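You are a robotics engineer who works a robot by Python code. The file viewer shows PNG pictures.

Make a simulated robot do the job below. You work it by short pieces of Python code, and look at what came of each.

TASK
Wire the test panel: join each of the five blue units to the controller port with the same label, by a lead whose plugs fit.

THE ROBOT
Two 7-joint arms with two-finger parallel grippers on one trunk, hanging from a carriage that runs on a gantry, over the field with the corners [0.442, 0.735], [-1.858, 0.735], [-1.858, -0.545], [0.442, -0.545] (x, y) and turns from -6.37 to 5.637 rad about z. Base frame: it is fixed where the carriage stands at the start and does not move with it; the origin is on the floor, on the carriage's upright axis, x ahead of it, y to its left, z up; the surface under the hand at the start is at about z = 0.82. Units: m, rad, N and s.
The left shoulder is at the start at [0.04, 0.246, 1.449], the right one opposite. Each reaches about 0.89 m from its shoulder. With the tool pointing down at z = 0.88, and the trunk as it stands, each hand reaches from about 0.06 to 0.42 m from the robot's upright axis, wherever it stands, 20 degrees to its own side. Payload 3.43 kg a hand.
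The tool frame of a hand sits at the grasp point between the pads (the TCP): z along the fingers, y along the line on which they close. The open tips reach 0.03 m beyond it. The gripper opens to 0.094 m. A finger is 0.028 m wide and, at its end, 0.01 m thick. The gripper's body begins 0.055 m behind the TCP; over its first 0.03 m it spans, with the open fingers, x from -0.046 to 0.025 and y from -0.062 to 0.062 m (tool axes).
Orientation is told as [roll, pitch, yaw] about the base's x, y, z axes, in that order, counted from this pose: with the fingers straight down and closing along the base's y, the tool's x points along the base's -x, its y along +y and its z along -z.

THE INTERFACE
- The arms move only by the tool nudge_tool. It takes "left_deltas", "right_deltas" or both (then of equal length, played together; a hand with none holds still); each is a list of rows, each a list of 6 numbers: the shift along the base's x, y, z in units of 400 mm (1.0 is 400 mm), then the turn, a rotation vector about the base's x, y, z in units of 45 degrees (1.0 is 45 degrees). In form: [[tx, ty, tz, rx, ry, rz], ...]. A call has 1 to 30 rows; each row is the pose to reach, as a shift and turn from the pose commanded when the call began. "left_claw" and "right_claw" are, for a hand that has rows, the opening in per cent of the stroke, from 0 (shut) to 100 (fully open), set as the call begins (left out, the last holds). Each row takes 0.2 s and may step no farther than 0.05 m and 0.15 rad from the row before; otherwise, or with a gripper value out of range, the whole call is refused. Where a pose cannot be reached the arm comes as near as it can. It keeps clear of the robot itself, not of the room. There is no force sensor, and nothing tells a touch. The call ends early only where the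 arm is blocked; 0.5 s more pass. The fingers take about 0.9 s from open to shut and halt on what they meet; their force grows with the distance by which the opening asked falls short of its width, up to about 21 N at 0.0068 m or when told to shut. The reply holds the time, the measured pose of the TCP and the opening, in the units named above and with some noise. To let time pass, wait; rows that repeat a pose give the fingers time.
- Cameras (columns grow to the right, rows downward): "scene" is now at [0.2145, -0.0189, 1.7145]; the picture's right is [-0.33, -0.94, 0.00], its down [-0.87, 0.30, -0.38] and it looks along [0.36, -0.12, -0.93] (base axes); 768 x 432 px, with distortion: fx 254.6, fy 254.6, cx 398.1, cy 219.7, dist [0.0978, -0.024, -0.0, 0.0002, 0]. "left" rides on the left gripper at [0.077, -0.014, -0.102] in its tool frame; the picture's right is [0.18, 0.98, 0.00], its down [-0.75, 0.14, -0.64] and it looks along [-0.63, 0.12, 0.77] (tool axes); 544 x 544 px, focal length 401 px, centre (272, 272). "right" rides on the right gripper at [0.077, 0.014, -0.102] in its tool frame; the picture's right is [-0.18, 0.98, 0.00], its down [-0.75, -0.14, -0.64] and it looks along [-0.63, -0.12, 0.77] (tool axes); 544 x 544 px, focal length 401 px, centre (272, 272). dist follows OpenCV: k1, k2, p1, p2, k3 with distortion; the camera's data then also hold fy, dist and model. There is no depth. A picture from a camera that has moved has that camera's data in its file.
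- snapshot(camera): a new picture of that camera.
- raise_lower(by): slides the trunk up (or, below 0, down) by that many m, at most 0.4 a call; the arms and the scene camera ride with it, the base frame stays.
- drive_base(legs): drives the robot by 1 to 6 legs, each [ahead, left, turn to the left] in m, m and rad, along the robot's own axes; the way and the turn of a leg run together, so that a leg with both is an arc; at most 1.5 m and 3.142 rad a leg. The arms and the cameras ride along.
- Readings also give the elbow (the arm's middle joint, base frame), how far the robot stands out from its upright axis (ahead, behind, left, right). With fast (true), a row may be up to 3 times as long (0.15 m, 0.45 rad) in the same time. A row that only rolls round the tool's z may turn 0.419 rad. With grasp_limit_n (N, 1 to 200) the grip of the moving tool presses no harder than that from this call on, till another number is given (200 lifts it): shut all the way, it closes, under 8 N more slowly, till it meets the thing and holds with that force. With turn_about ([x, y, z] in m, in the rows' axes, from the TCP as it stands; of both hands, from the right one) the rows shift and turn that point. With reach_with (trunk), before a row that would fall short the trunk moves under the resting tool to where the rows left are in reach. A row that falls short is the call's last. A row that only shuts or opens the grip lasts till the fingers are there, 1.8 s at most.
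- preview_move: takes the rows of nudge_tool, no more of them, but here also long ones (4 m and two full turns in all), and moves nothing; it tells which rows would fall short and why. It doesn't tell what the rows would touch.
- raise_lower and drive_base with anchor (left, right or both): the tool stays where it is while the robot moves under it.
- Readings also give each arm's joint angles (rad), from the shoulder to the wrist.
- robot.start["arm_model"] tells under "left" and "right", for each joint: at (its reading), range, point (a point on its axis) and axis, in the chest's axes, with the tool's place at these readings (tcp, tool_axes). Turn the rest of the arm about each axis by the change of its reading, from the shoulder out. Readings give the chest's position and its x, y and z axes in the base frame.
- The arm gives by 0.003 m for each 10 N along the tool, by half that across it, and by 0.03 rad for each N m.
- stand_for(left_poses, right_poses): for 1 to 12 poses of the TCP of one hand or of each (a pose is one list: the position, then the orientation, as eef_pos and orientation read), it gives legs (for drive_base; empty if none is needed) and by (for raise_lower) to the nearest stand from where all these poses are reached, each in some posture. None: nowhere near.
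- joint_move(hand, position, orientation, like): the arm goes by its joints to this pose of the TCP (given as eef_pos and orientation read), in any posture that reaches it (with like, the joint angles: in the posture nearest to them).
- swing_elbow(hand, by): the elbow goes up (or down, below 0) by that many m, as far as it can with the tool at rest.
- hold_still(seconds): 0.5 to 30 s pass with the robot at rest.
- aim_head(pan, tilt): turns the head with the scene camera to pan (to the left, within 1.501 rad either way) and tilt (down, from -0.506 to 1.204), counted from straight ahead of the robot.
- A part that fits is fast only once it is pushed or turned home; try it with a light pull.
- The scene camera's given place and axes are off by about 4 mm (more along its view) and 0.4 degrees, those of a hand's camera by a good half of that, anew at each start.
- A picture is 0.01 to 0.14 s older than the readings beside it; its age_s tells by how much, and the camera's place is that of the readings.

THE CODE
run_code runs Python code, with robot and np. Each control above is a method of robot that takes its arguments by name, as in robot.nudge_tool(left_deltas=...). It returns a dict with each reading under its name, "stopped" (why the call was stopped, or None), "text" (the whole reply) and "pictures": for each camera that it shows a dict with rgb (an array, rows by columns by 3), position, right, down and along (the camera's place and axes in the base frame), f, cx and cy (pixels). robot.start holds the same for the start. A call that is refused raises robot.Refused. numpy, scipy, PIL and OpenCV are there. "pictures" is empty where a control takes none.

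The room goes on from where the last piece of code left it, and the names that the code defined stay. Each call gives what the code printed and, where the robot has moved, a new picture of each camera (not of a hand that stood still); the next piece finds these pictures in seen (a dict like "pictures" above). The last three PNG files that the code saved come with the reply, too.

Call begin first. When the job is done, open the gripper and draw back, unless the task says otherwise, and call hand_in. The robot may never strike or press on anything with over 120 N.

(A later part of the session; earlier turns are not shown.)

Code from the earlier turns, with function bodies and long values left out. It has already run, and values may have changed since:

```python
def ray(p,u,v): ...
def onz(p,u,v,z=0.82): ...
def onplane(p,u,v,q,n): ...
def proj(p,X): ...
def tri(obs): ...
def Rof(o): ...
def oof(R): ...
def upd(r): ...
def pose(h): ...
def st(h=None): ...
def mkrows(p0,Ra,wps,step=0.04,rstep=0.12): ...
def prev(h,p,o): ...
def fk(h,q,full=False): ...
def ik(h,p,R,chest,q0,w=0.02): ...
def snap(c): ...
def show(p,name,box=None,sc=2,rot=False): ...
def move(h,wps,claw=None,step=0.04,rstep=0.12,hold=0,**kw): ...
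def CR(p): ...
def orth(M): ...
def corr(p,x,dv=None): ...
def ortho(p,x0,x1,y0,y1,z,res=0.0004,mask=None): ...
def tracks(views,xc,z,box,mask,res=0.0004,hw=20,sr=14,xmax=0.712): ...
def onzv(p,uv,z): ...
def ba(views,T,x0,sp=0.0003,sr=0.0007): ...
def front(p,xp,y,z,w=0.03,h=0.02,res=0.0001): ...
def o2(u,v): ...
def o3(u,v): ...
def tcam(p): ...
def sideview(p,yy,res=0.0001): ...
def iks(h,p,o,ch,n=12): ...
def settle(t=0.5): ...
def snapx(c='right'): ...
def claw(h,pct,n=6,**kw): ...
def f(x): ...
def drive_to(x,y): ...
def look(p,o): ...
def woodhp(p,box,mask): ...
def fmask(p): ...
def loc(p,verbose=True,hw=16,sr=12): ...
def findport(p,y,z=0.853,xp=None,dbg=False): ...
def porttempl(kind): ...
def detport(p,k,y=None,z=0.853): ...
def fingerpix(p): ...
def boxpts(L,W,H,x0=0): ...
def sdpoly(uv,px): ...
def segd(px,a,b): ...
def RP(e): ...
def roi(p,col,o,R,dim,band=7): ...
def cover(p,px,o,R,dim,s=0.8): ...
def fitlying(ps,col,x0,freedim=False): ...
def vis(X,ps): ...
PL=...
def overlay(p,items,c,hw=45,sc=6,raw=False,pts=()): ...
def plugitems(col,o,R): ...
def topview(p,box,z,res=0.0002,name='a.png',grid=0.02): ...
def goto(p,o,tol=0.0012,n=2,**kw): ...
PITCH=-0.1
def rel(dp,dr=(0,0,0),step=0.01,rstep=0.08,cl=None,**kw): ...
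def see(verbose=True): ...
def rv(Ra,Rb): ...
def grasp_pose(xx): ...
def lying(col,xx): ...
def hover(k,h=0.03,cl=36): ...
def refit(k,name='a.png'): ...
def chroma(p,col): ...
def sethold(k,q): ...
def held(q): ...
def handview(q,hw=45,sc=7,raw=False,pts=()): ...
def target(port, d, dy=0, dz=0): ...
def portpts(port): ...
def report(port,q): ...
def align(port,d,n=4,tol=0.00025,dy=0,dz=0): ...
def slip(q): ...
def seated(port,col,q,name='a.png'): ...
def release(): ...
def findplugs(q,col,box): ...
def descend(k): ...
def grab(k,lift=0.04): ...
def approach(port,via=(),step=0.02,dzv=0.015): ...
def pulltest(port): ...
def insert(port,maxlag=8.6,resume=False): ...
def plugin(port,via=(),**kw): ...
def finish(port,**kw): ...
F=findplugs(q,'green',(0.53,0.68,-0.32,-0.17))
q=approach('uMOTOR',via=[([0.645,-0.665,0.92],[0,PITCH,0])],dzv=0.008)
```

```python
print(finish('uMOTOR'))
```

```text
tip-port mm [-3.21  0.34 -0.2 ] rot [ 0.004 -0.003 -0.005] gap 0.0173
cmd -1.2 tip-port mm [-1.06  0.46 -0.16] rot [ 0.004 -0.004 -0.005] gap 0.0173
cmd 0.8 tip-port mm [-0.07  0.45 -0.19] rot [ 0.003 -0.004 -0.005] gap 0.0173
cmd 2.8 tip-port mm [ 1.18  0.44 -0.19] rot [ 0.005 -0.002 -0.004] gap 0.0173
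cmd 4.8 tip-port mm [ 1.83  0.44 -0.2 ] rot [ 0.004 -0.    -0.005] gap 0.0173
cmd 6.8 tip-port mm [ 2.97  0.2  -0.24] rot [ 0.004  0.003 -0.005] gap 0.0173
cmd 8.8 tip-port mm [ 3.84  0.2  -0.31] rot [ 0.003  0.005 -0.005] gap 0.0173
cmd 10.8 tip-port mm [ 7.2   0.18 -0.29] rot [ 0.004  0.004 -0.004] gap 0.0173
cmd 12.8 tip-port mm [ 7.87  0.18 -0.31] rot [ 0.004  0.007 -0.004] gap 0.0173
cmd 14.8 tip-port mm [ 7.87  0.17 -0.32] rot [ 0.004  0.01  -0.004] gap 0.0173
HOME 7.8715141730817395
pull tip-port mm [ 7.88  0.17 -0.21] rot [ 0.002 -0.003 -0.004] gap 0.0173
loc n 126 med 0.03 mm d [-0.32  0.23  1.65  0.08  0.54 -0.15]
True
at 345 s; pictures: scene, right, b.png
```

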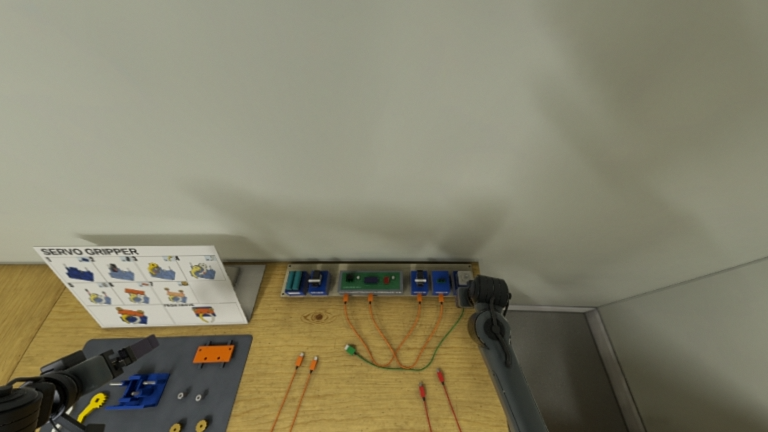

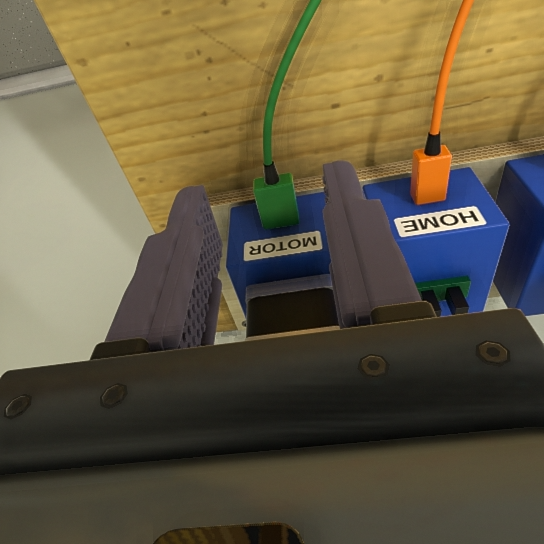

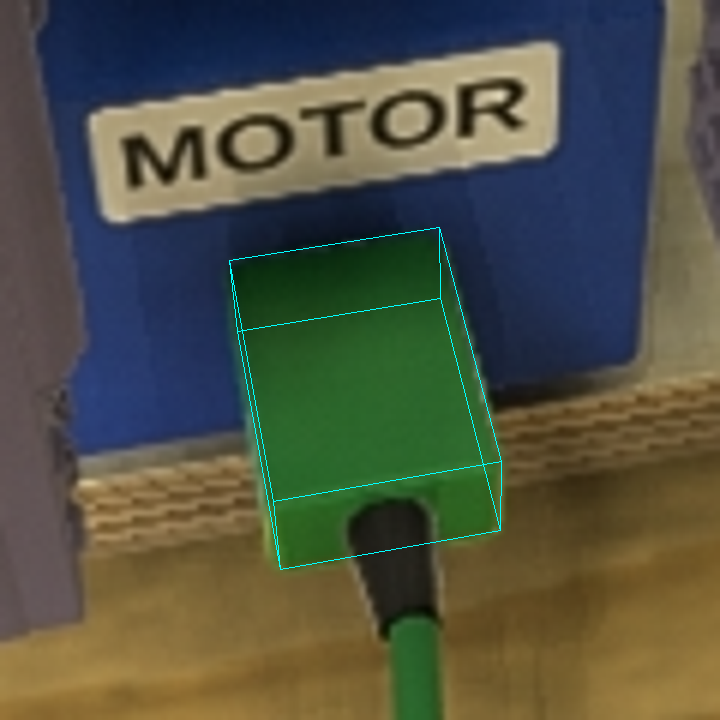

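```python
move('right',[([0.64,-0.65,0.93],[0,PITCH,0]),([0.59,-0.58,0.96],[0,PITCH,0.3])],claw=70); settle()
drive_to(0.26,-0.20)
print(prev('right',[0.555,-0.31,0.91],[0,PITCH,1.0]))
move('right',[([0.555,-0.31,0.91],[0,PITCH,1.0])]); settle(); q=see(); st('right')
F=findplugs(q,'green',(0.50,0.63,-0.38,-0.24))
```

```text
every row is in reach
loc n 278 med 0.04 mm d [-0.86  0.76  0.89  1.26 -0.66 -0.46]
right [0.555, -0.3107, 0.9105] [0.004, -0.1, 0.995] gap 0.066 q [-0.354, 0.094, -0.412, 2.007, 0.093, -1.564, -0.667] el [0.2133, -0.4702, 1.1036]
t 352.3 base [0.2584, -0.2068, 0.01] chest [0.2613, -0.2035, 1.4303]
green [ 0.5579 -0.3029  1.0324] rms 0.09 dark 36
at 352 s; pictures: scene, right, left
```

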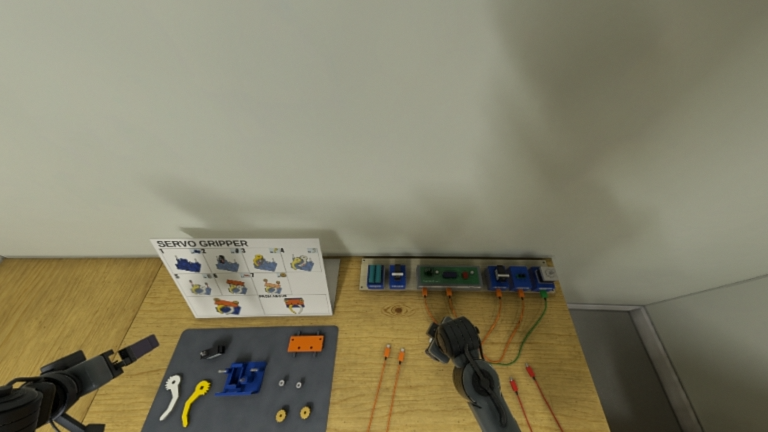

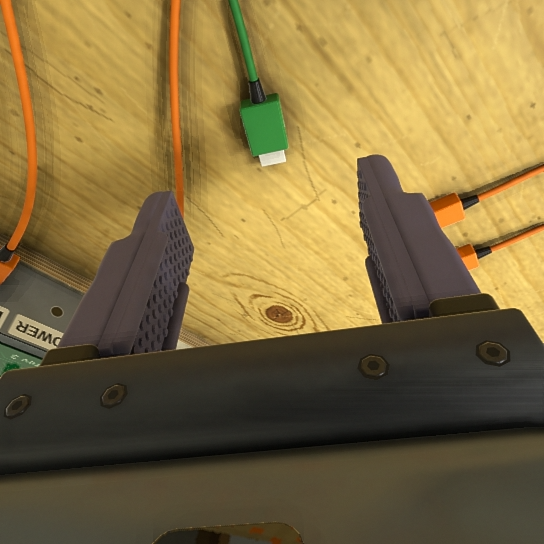

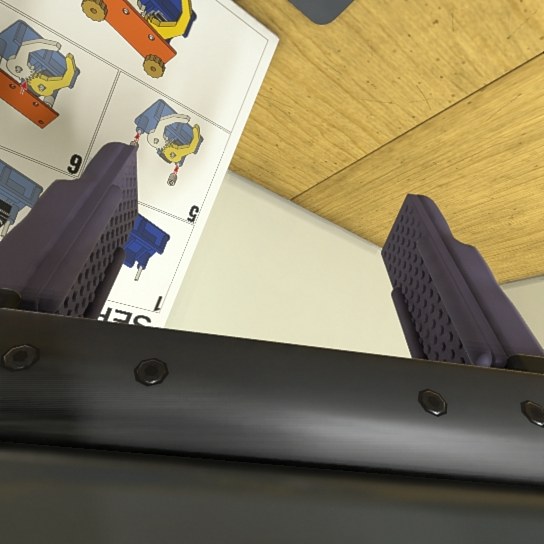

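```python
PL['G1']=('green',F[0][0]); q=hover('G1',cl=32); q=descend('G1'); q=grab('G1',lift=0.05)
```

```text
loc n 185 med 0.05 mm d [-0.63 -0.1  -0.92 -0.13 -0.22 -0.05]
G1 fit [ 0.5579 -0.303   1.0265] moved [-0.     -0.     -0.0059] rms 0.073 to go [  0.6079  -0.9989 -29.5464] [ 0.0042  0.0048 -0.0086]
loc n 155 med 0.04 mm d [-1.36  0.38 -0.19 -0.16  0.53 -1.06]
loc n 145 med 0.05 mm d [ 0.78  0.94  0.98 -0.12  0.92 -0.72]
grasp err [-1.4386 -0.0865  0.3386] [0.0047 0.0022 0.0023]
plug moved [ 0.0001 -0.0001 -0.0059]
loc n 158 med 0.05 mm d [ 0.78  0.93  0.96  0.02  0.9  -0.7 ]
in hand [-17.9495  -1.3619  28.6823]
loc n 232 med 0.05 mm d [-1.07  0.13 -0.07 -0.91 -0.31  0.49]
gap 0.0169 slip (np.float64(0.0), np.float64(0.0), 0.98)
at 362 s; pictures: scene, right, a.png, b.png
```

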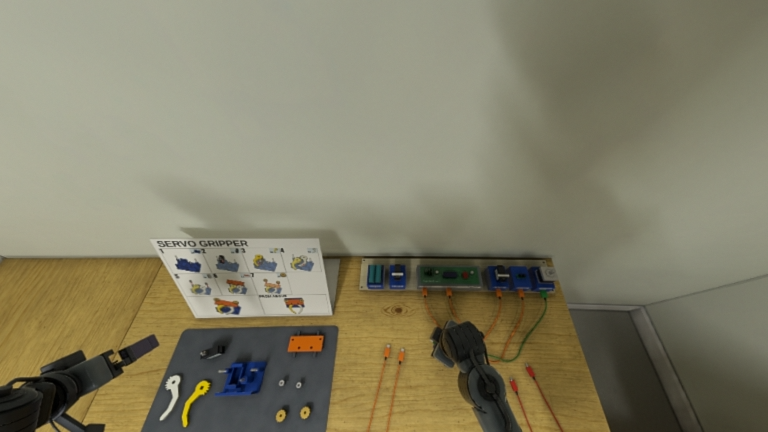

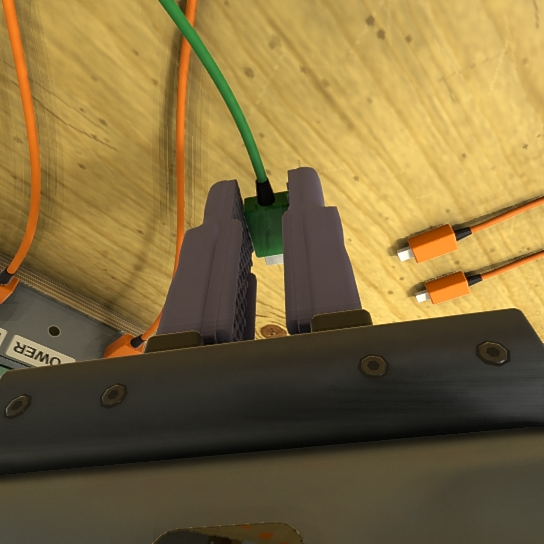

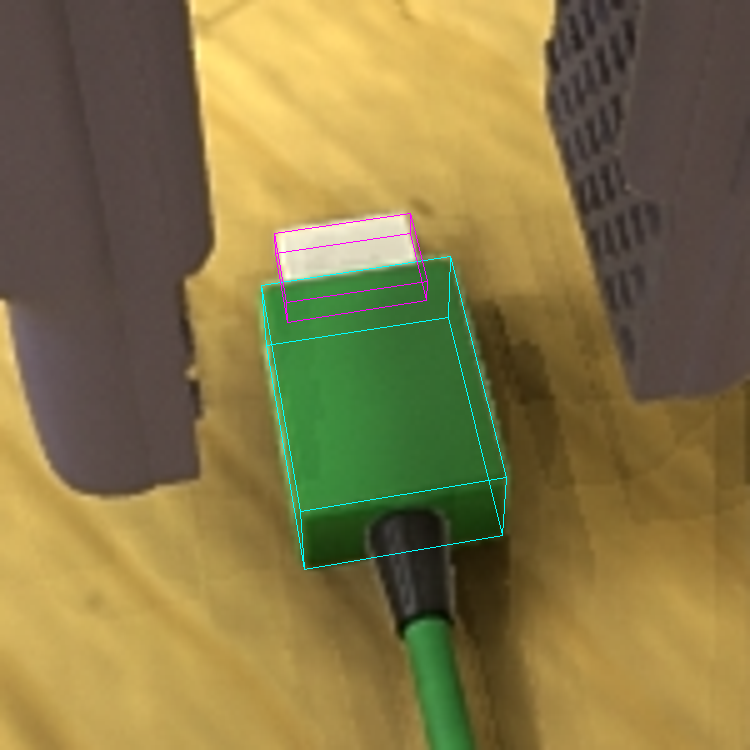

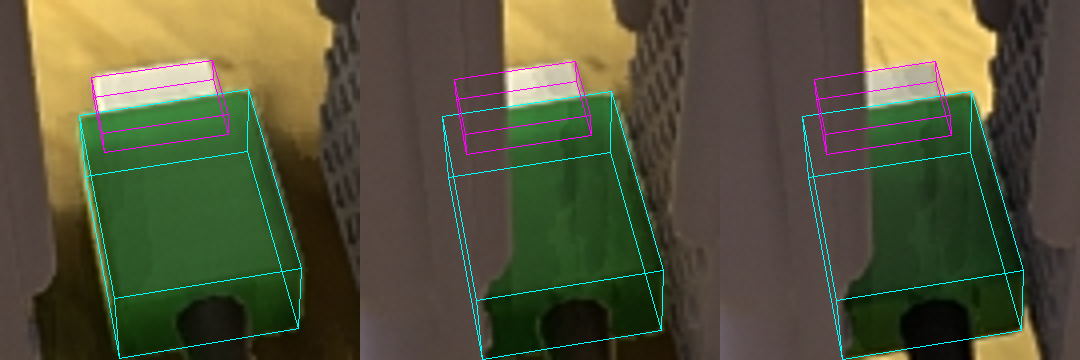

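```python
move('right',[([0.56,-0.34,0.94],[0,PITCH,0.8]),([0.62,-0.39,0.94],[0,PITCH,0.2])],step=0.02); settle()
OFFY=0.0
q=approach('cMOTOR',via=[([0.66,-0.405,0.92],[0,PITCH,0])]); st('right')
```

```text
loc n 130 med 0.04 mm d [ 0.21 -0.14  0.2   0.44 -0.2   1.56]
tip-port mm [-8.54  0.38  0.59] rot [-0.003  0.002  0.002] gap 0.0169
slip (np.float64(-0.12), np.float64(-0.25), 0.97)
tip-port mm [-2.48 -1.15 -1.29] rot [-0.003  0.002  0.002] gap 0.0169
tip-port mm [-2.54  0.76 -0.32] rot [-0.003  0.001  0.002] gap 0.0169
tip-port mm [-3.2   0.14 -0.25] rot [-0.002  0.002  0.002] gap 0.0169
right [0.68, -0.4046, 0.8782] [0.0, -0.101, 0.002] gap 0.0169 q [-0.086, 0.007, -0.183, 1.682, 0.356, -1.492, -0.169] el [0.3033, -0.4454, 1.0932]
t 369.7 base [0.2584, -0.2068, 0.01] chest [0.2613, -0.2035, 1.4303]
at 370 s; pictures: scene, right, a.png
```

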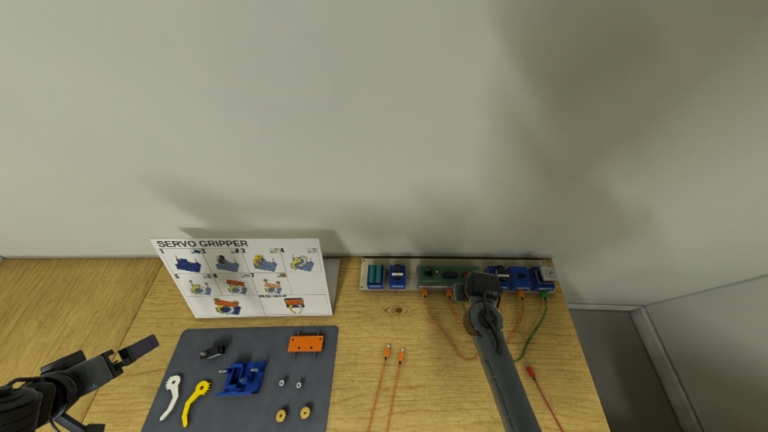

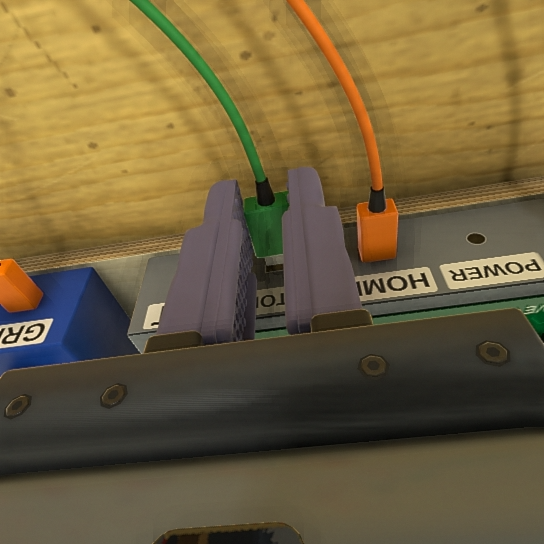

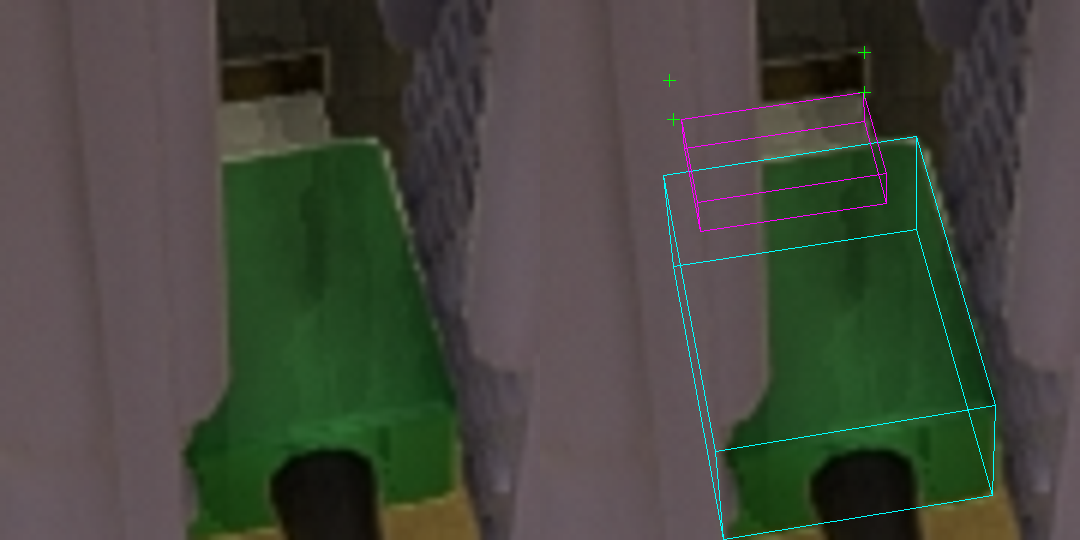

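```python
if finish('cMOTOR'):
    move('right',[([0.64,-0.40,0.95],[0,PITCH,0]),([0.54,-0.35,0.96],[0,PITCH,-0.1])],claw=70); settle()
    drive_to(0.26,-0.08)
    move('right',[([0.52,-0.19,0.91],[0,PITCH,-0.23])]); settle(); q=see()
    F=findplugs(q,'orange',(0.46,0.58,-0.26,-0.12))
```

```text
tip-port mm [-3.2   0.14 -0.25] rot [-0.002  0.002  0.002] gap 0.0169
cmd -1.2 tip-port mm [-1.54  0.37 -0.54] rot [-0.003  0.002  0.002] gap 0.0169
cmd 0.8 tip-port mm [ 0.21  0.31 -0.32] rot [-0.003  0.002  0.002] gap 0.0169
cmd 2.8 tip-port mm [ 1.45  0.25 -0.3 ] rot [-0.003  0.003  0.002] gap 0.0169
cmd 4.8 tip-port mm [ 2.37  0.27 -0.36] rot [-0.003  0.008  0.002] gap 0.0169
cmd 6.8 tip-port mm [ 3.07  0.16 -0.31] rot [-0.002  0.008  0.002] gap 0.0169
cmd 8.8 tip-port mm [ 4.19  0.2  -0.34] rot [-0.004  0.01  -0.   ] gap 0.0169
cmd 10.8 tip-port mm [ 6.75  0.26 -0.35] rot [-0.005  0.009  0.   ] gap 0.0169
cmd 12.8 tip-port mm [ 8.16  0.22 -0.35] rot [-0.005  0.009  0.   ] gap 0.0169
cmd 14.8 tip-port mm [ 8.19  0.23 -0.4 ] rot [-0.003  0.014  0.001] gap 0.0169
HOME 8.065586226344356
pull tip-port mm [ 8.21  0.23 -0.3 ] rot [-0.003 -0.     0.002] gap 0.0169
loc n 158 med 0.05 mm d [ 0.57  0.28  0.49 -0.36 -0.96 -0.36]
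loc n 390 med 0.05 mm d [-0.12  0.41  0.05  0.22  0.06  1.02]
orange [ 0.5388 -0.1676 -0.231 ] rms 0.10 dark 38
orange [ 0.5286 -0.2105 -0.2463] rms 0.13 dark 49
at 394 s; pictures: scene, right, left, b.png
```

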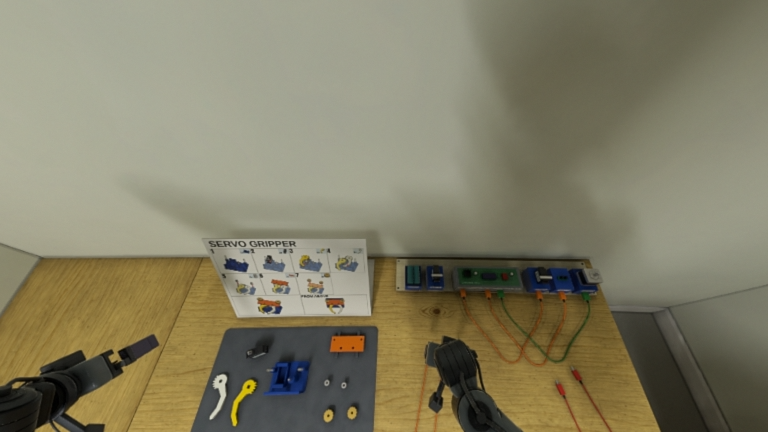

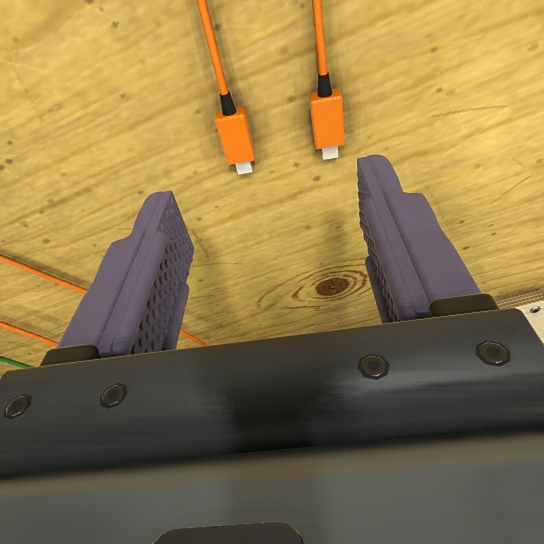

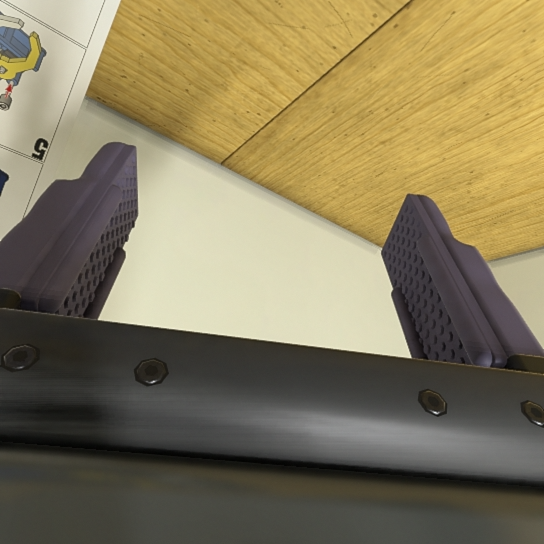

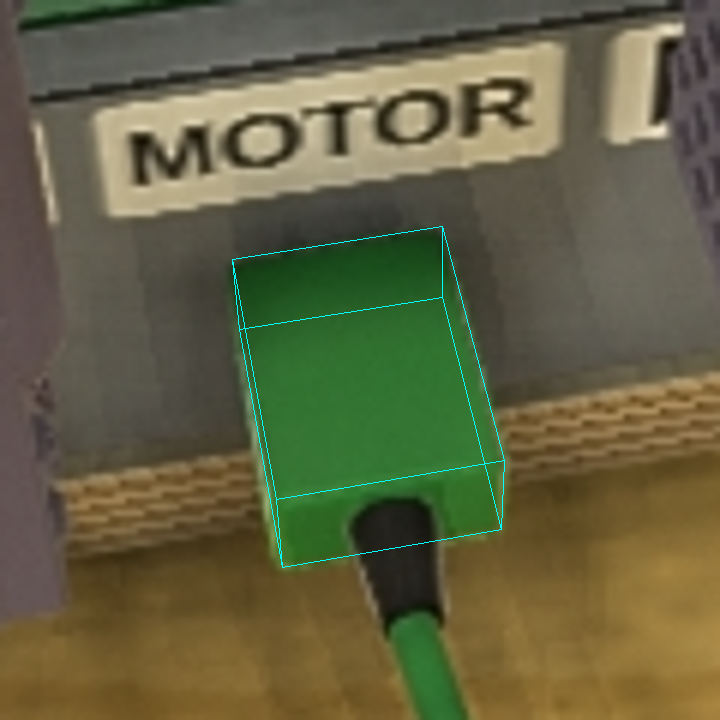

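```python
PL['A1']=('orange',F[0][0]); PL['A2']=('orange',F[1][0]); OFFY=0.2
q=hover('A2',cl=34); q=descend('A2'); q=grab('A2',lift=0.05)
```

```text
loc n 242 med 0.04 mm d [ 0.53 -0.03 -1.07 -0.8   0.97 -0.77]
A2 fit [ 0.5286 -0.2104 -0.2386] moved [0.     0.0001 0.0077] rms 0.109 to go [ -0.6078  -0.1878 -29.2524] [ 0.0026 -0.0029  0.0066]
loc n 146 med 0.05 mm d [ 0.13 -0.31 -0.56  0.29 -0.82 -0.56]
loc n 141 med 0.05 mm d [ 0.6   0.44  0.56  0.19  0.19 -0.54]
grasp err [0.9414 0.9497 0.5491] [-0.0025  0.0032  0.0018]
plug moved [0.0001 0.     0.0068]
loc n 161 med 0.04 mm d [ 0.59  0.43  0.6   0.23  0.18 -0.54]
in hand [-16.6217  -1.0726  28.594 ]
loc n 375 med 0.04 mm d [ 0.21  0.78  0.13 -0.16 -0.32  0.61]
gap 0.0134 slip (np.float64(0.0), np.float64(0.0), 1.0)
at 403 s; pictures: scene, right, a.png, b.png
```

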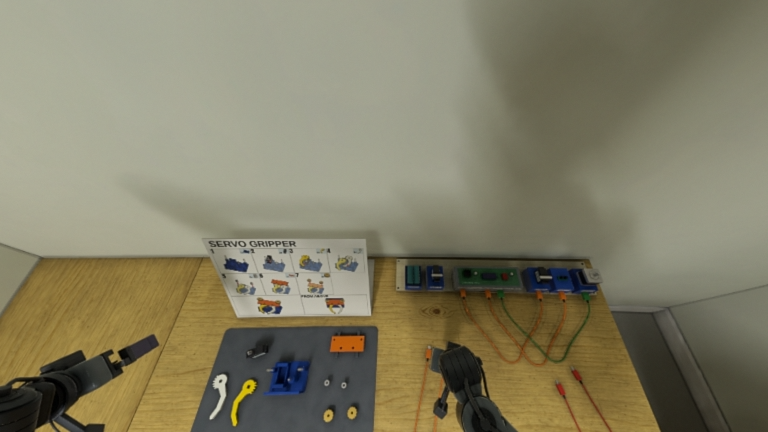

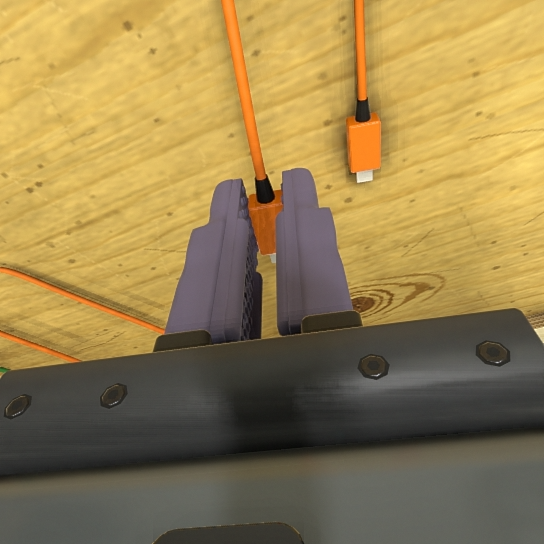

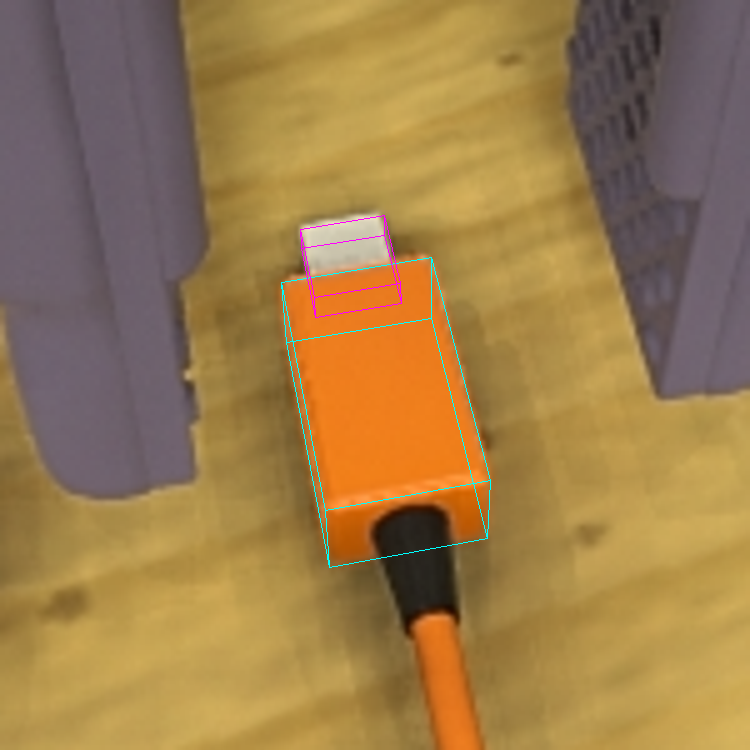

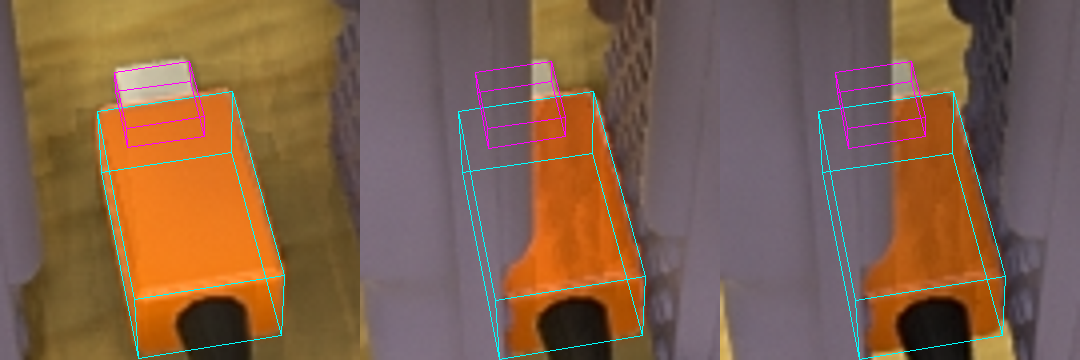

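```python
move('right',[([0.53,-0.25,0.96],[0,PITCH,-0.25])],step=0.02); settle()
drive_to(0.28,-0.25)
q=approach('cLIFT',via=[([0.62,-0.44,0.95],[0,PITCH,-0.1]),([0.665,-0.4454,0.92],[0,PITCH,0])]); st('right')
show(snapx('scene'),'b.png',(300,240,600,432),3)
```

```text
loc n 86 med 0.06 mm d [-0.59  0.32 -0.34 -0.08  0.05 -1.11]
tip-port mm [-7.93  2.9  -1.61] rot [ 0.003  0.002 -0.   ] gap 0.0134
slip (np.float64(0.0), np.float64(0.0), 0.99)
tip-port mm [-3.3  -0.97 -0.52] rot [0.004 0.001 0.   ] gap 0.0134
tip-port mm [-3.29 -0.07  0.44] rot [0.004 0.001 0.   ] gap 0.0134
tip-port mm [-3.31  0.03 -0.62] rot [0.003 0.    0.   ] gap 0.0134
right [0.6816, -0.4438, 0.8788] [0.0, -0.098, -0.001] gap 0.0134 q [-0.141, 0.026, -0.213, 1.742, 0.386, -1.497, -0.161] el [0.3097, -0.4955, 1.0881]
t 413.5 base [0.2801, -0.2477, 0.015] chest [0.2832, -0.2476, 1.4295]
at 414 s; pictures: scene, right, left, a.png, b.png
```

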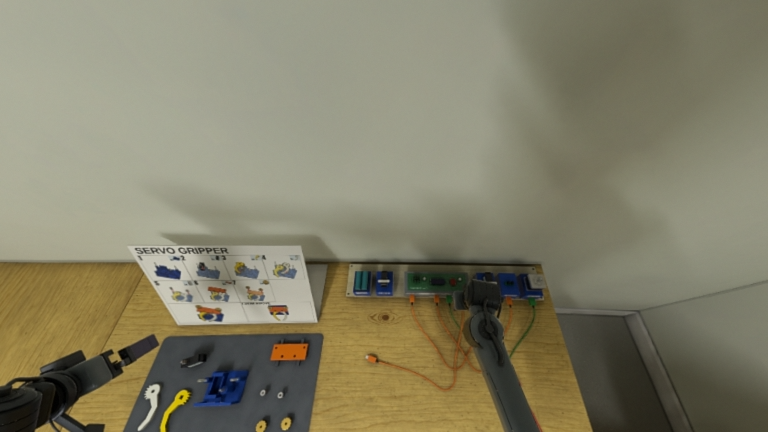

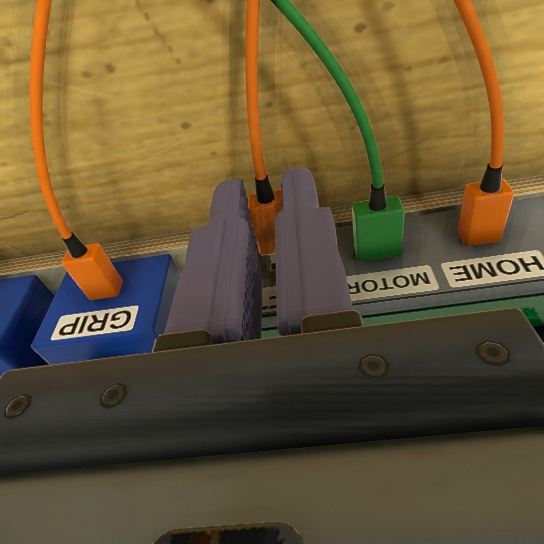

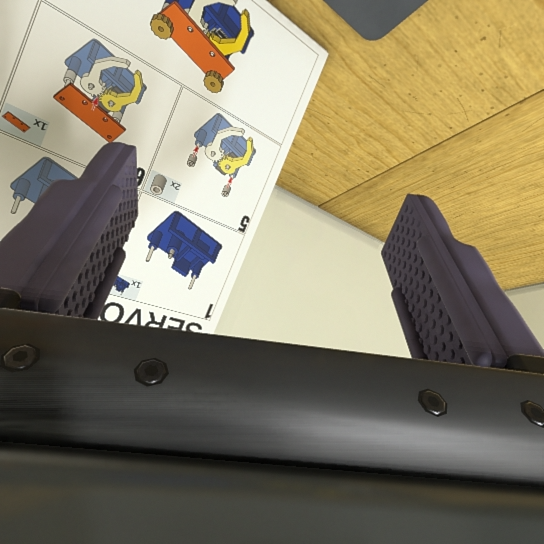

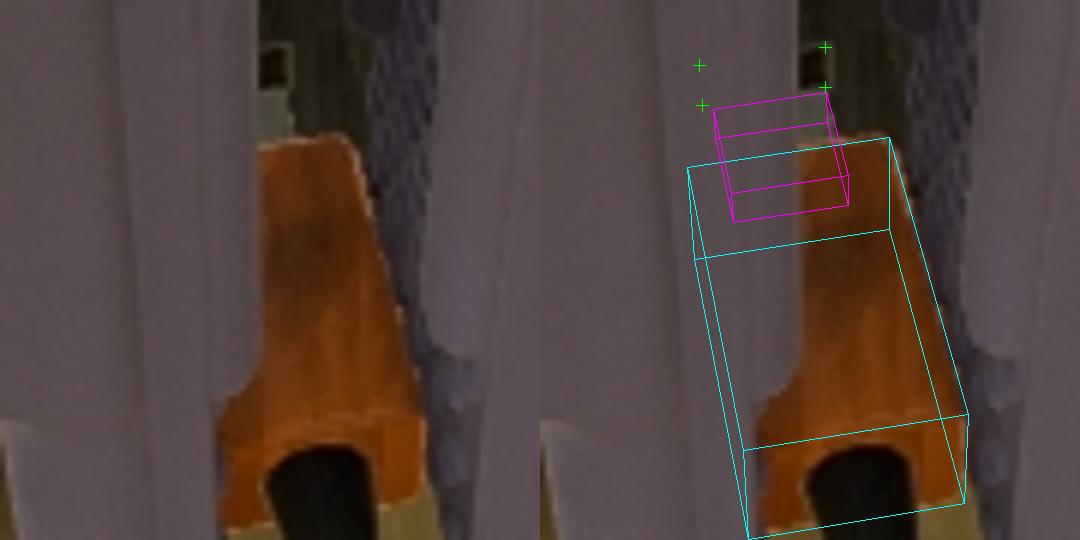

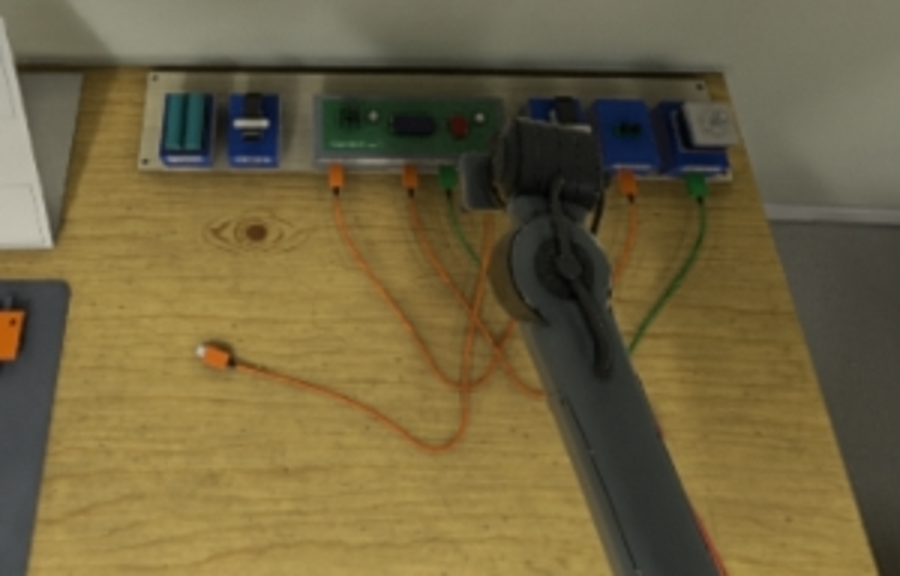

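```python
if finish('cLIFT'):
    move('right',[([0.64,-0.44,0.95],[0,PITCH,0]),([0.54,-0.38,0.96],[0,PITCH,0.5])],claw=70); settle()
    drive_to(0.25,-0.05)
    move('right',[([0.53,-0.18,0.91],[0,PITCH,1.2])]); settle(); q=see(); st('right')
    F=findplugs(q,'orange',(0.46,0.60,-0.26,-0.10))
```

```text
tip-port mm [-3.31  0.03 -0.62] rot [0.003 0.    0.   ] gap 0.0134
cmd -1.3 tip-port mm [-1.29  0.04 -0.84] rot [0.004 0.002 0.   ] gap 0.0134
cmd 0.7 tip-port mm [ 0.59 -0.77 -0.44] rot [0.004 0.003 0.001] gap 0.0134
cmd 1.7 tip-port mm [ 1.43 -0.44 -0.44] rot [ 0.003  0.005 -0.002] gap 0.0134
cmd 2.7 tip-port mm [ 1.65 -0.33 -0.44] rot [ 0.002  0.006 -0.002] gap 0.0134
cmd 4.7 tip-port mm [ 2.34 -0.11 -0.4 ] rot [ 0.003  0.007 -0.002] gap 0.0134
cmd 6.7 tip-port mm [ 3.32  0.15 -0.4 ] rot [ 0.003  0.009 -0.003] gap 0.0134
cmd 8.7 tip-port mm [ 3.95  0.29 -0.46] rot [ 0.001  0.012 -0.003] gap 0.0134
cmd 10.7 tip-port mm [ 7.07  0.27 -0.49] rot [ 0.002  0.009 -0.002] gap 0.0134
cmd 12.7 tip-port mm [ 7.8   0.21 -0.47] rot [ 0.003  0.012 -0.001] gap 0.0134
cmd 14.7 tip-port mm [ 7.85  0.24 -0.58] rot [ 0.001  0.019 -0.002] gap 0.0134
HOME 7.848806238914152
pull tip-port mm [ 7.82  0.23 -0.34] rot [ 0.002 -0.    -0.001] gap 0.0134
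loc n 112 med 0.04 mm d [ 0.36  0.29 -0.3   0.48  0.14  0.54]
loc n 261 med 0.05 mm d [-0.54  0.34  0.06 -0.4   0.59 -0.37]
right [0.5294, -0.1795, 0.9088] [-0.004, -0.101, 1.199] gap 0.0662 q [-0.456, 0.054, -0.284, 2.072, -0.002, -1.555, -0.904] el [0.1755, -0.3028, 1.1119]
t 440.5 base [0.25, -0.047, 0.016] chest [0.253, -0.046, 1.4301]
orange [ 0.536  -0.1537  1.2332] rms 0.12 dark 40
at 440 s; pictures: scene, right, left, b.png
```

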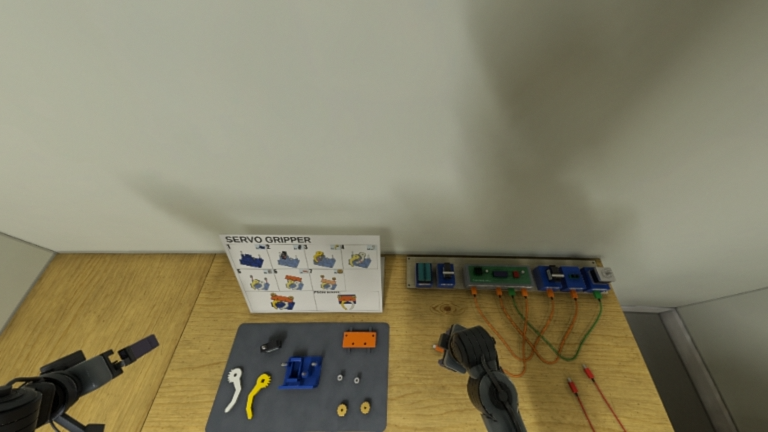

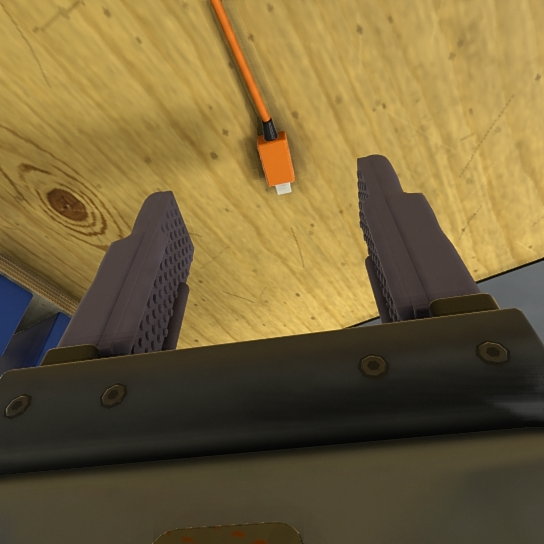

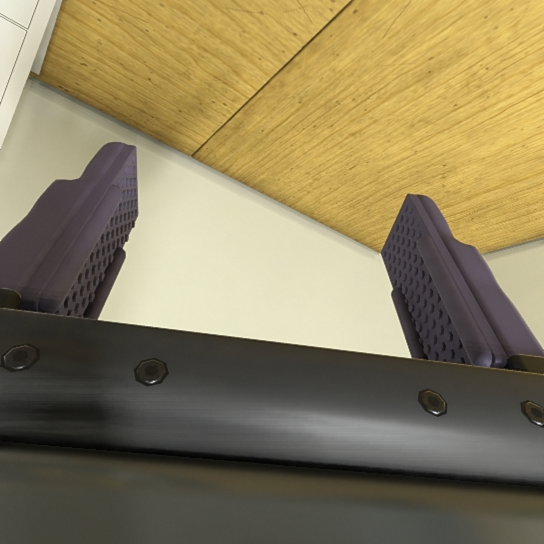

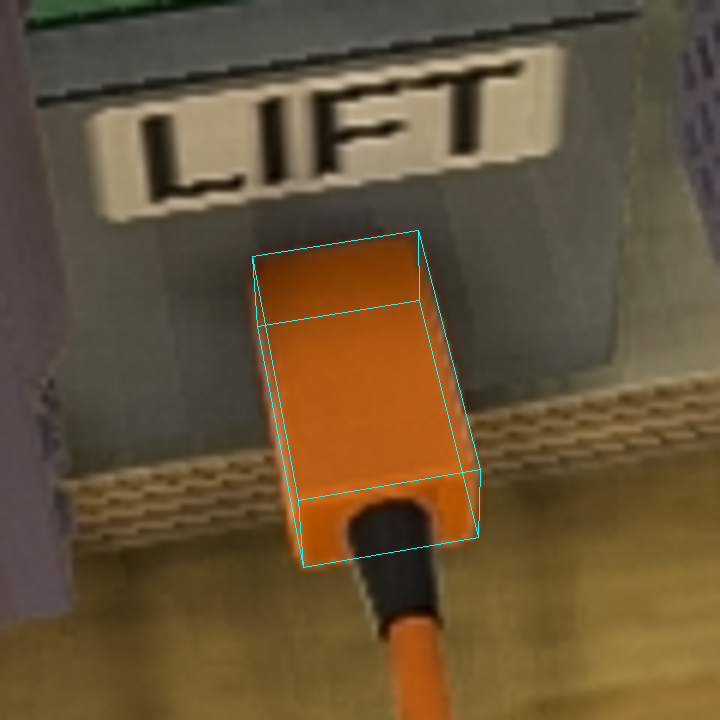

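```python
PL['A1']=('orange',F[0][0]); q=hover('A1',cl=34); q=descend('A1'); q=grab('A1',lift=0.05)
assert 0.012<q['gap']<0.0145
move('right',[([0.58,-0.2,0.92],[0,PITCH,0.7]),([0.63,-0.2,0.91],[0,PITCH,0.15])],step=0.02); settle()
q=approach('uLIFT'); st('right')
```

```text
loc n 165 med 0.04 mm d [-1.86  0.35  1.11 -0.56 -0.33 -0.34]
A1 fit [ 0.536  -0.1536  1.2355] moved [-0.      0.0001  0.0023] rms 0.130 to go [  1.1154   0.0737 -31.1049] [ 0.0014 -0.0062  0.0012]
loc n 107 med 0.05 mm d [-0.41  0.28 -0.11 -1.42  0.96  1.32]
loc n 101 med 0.05 mm d [-0.64  0.3   0.53 -0.75 -1.1   0.53]
grasp err [0.5034 0.387  0.4865] [-0.0014 -0.0023 -0.0012]
plug moved [-0.0006  0.0001  0.0129]
loc n 134 med 0.03 mm d [-0.66  0.29  0.47 -0.83 -1.42  0.57]
in hand [-16.7253   0.4563  28.5857]
loc n 207 med 0.03 mm d [-0.2  -0.57 -0.61 -1.44 -0.41 -3.01]
gap 0.0131 slip (np.float64(-0.11), np.float64(0.25), 0.98)
loc n 151 med 0.03 mm d [ 0.17  0.1   0.63 -0.25 -0.02 -0.15]
tip-port mm [-9.02  0.03 -0.61] rot [ 0.003 -0.003 -0.001] gap 0.0131
slip (np.float64(-0.11), np.float64(-0.25), 0.99)
tip-port mm [-2.6   0.18  0.22] rot [ 0.003 -0.002 -0.001] gap 0.0131
tip-port mm [-2.65  1.15 -0.83] rot [ 0.003 -0.002 -0.   ] gap 0.0131
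tip-port mm [-2.65  0.17  0.12] rot [ 0.003 -0.002 -0.   ] gap 0.0131
right [0.6808, -0.1944, 0.8797] [0.001, -0.103, -0.001] gap 0.0131 q [-0.028, 0.012, -0.333, 1.628, 0.436, -1.494, -0.086] el [0.3184, -0.2847, 1.0882]
t 457.9 base [0.25, -0.047, 0.016] chest [0.253, -0.046, 1.4301]
at 458 s; pictures: scene, right, b.png, a.png
```

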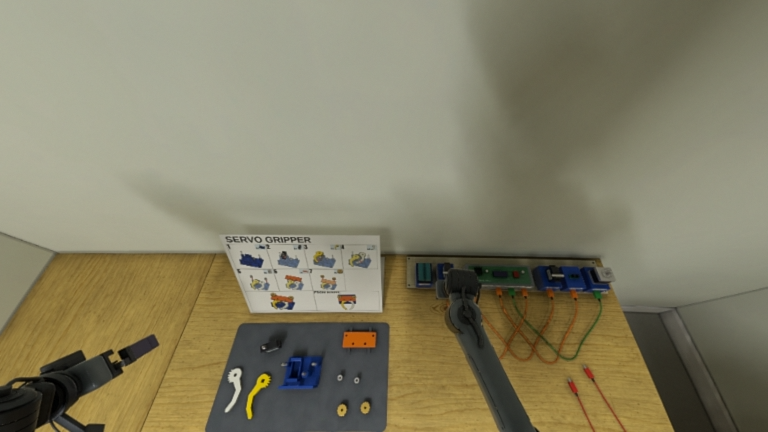

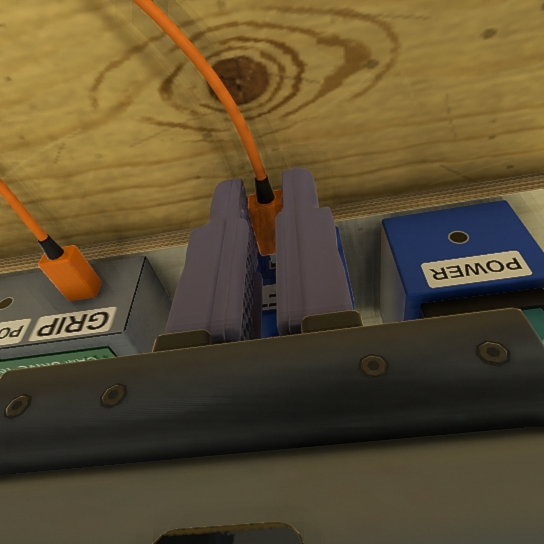

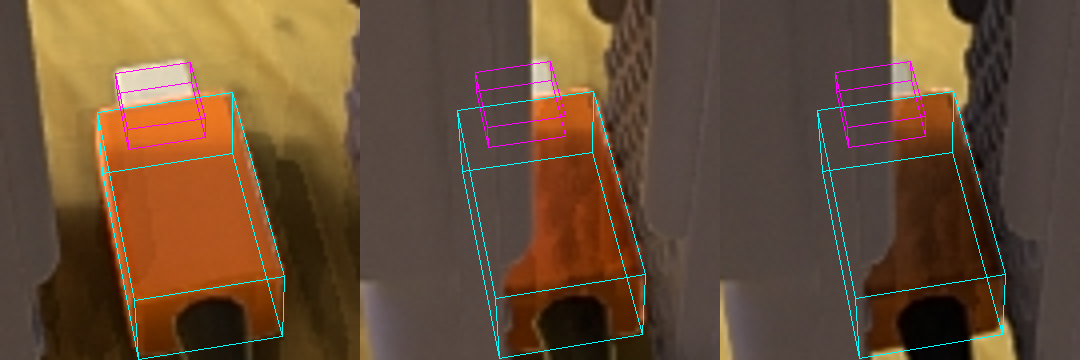

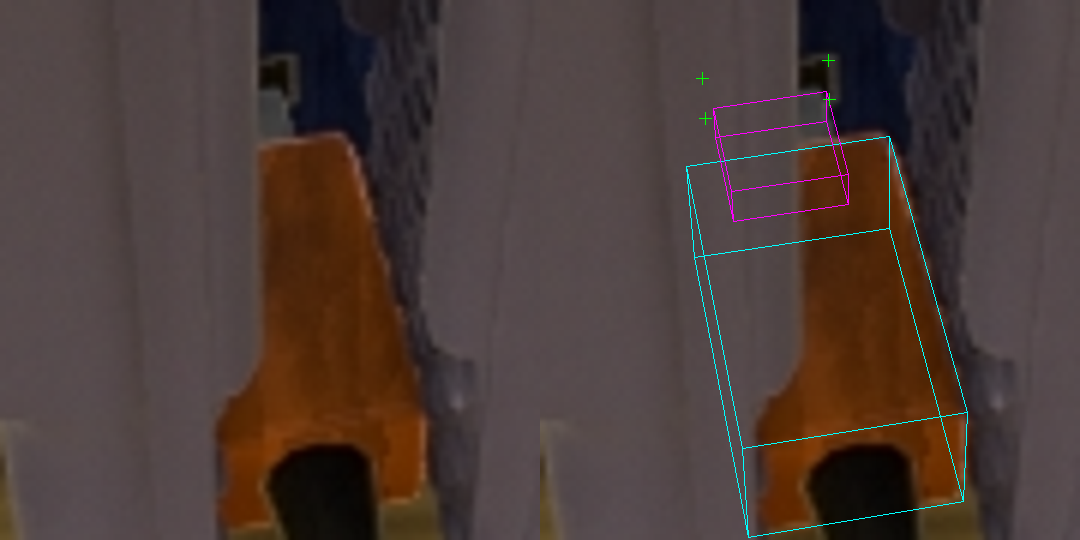

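```python
if finish('uLIFT'):
    move('right',[([0.64,-0.2,0.95],[0,PITCH,0]),([0.52,-0.2,0.96],[0,PITCH,0.2])],claw=70); settle()
    drive_to(0.22,-0.38)
    move('right',[([0.47,-0.54,0.92],[0,PITCH,0.25])]); settle(); q=see(); st('right')
    F=findplugs(q,'red',(0.41,0.55,-0.63,-0.46))
```

```text
tip-port mm [-2.65  0.17  0.12] rot [ 0.003 -0.002 -0.   ] gap 0.0131
cmd -0.6 tip-port mm [-0.72  0.09 -0.44] rot [ 0.003 -0.    -0.   ] gap 0.0131
cmd 1.4 tip-port mm [ 0.88  0.13 -0.45] rot [ 0.003  0.002 -0.001] gap 0.0131
cmd 3.4 tip-port mm [ 1.66  0.19 -0.49] rot [ 0.003  0.001 -0.001] gap 0.0131
cmd 5.4 tip-port mm [ 2.7   0.12 -0.51] rot [ 0.003  0.003 -0.001] gap 0.0131
cmd 7.4 tip-port mm [ 3.74  0.09 -0.56] rot [ 0.003  0.006 -0.001] gap 0.0131
cmd 9.4 tip-port mm [ 6.48 -0.19 -0.55] rot [ 0.002  0.005 -0.001] gap 0.0131
cmd 11.4 tip-port mm [ 8.06 -0.21 -0.58] rot [ 0.003  0.007 -0.001] gap 0.0131
cmd 13.4 tip-port mm [ 8.07 -0.21 -0.62] rot [0.005 0.011 0.001] gap 0.0131
HOME 7.964146572631168
pull tip-port mm [ 8.06 -0.2  -0.49] rot [ 0.003 -0.004 -0.001] gap 0.0131
loc n 156 med 0.04 mm d [ 0.06  1.73 -0.74 -1.16  0.39 -0.75]
loc n 238 med 0.06 mm d [-0.86 -0.35 -0.3  -1.13 -0.93 -2.38]
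right [0.4701, -0.5393, 0.9183] [-0.004, -0.1, 0.247] gap 0.0661 q [-0.449, 0.34, -0.579, 2.162, 0.517, -1.51, -0.084] el [0.1519, -0.736, 1.1259]
t 481.8 base [0.2228, -0.3923, 0.014] chest [0.2248, -0.3904, 1.4295]
red [ 0.499  -0.5736  0.3359] rms 0.12 dark 59
red [ 0.4647 -0.5203  0.2286] rms 0.10 dark 45
at 482 s; pictures: scene, right, left, b.png
```

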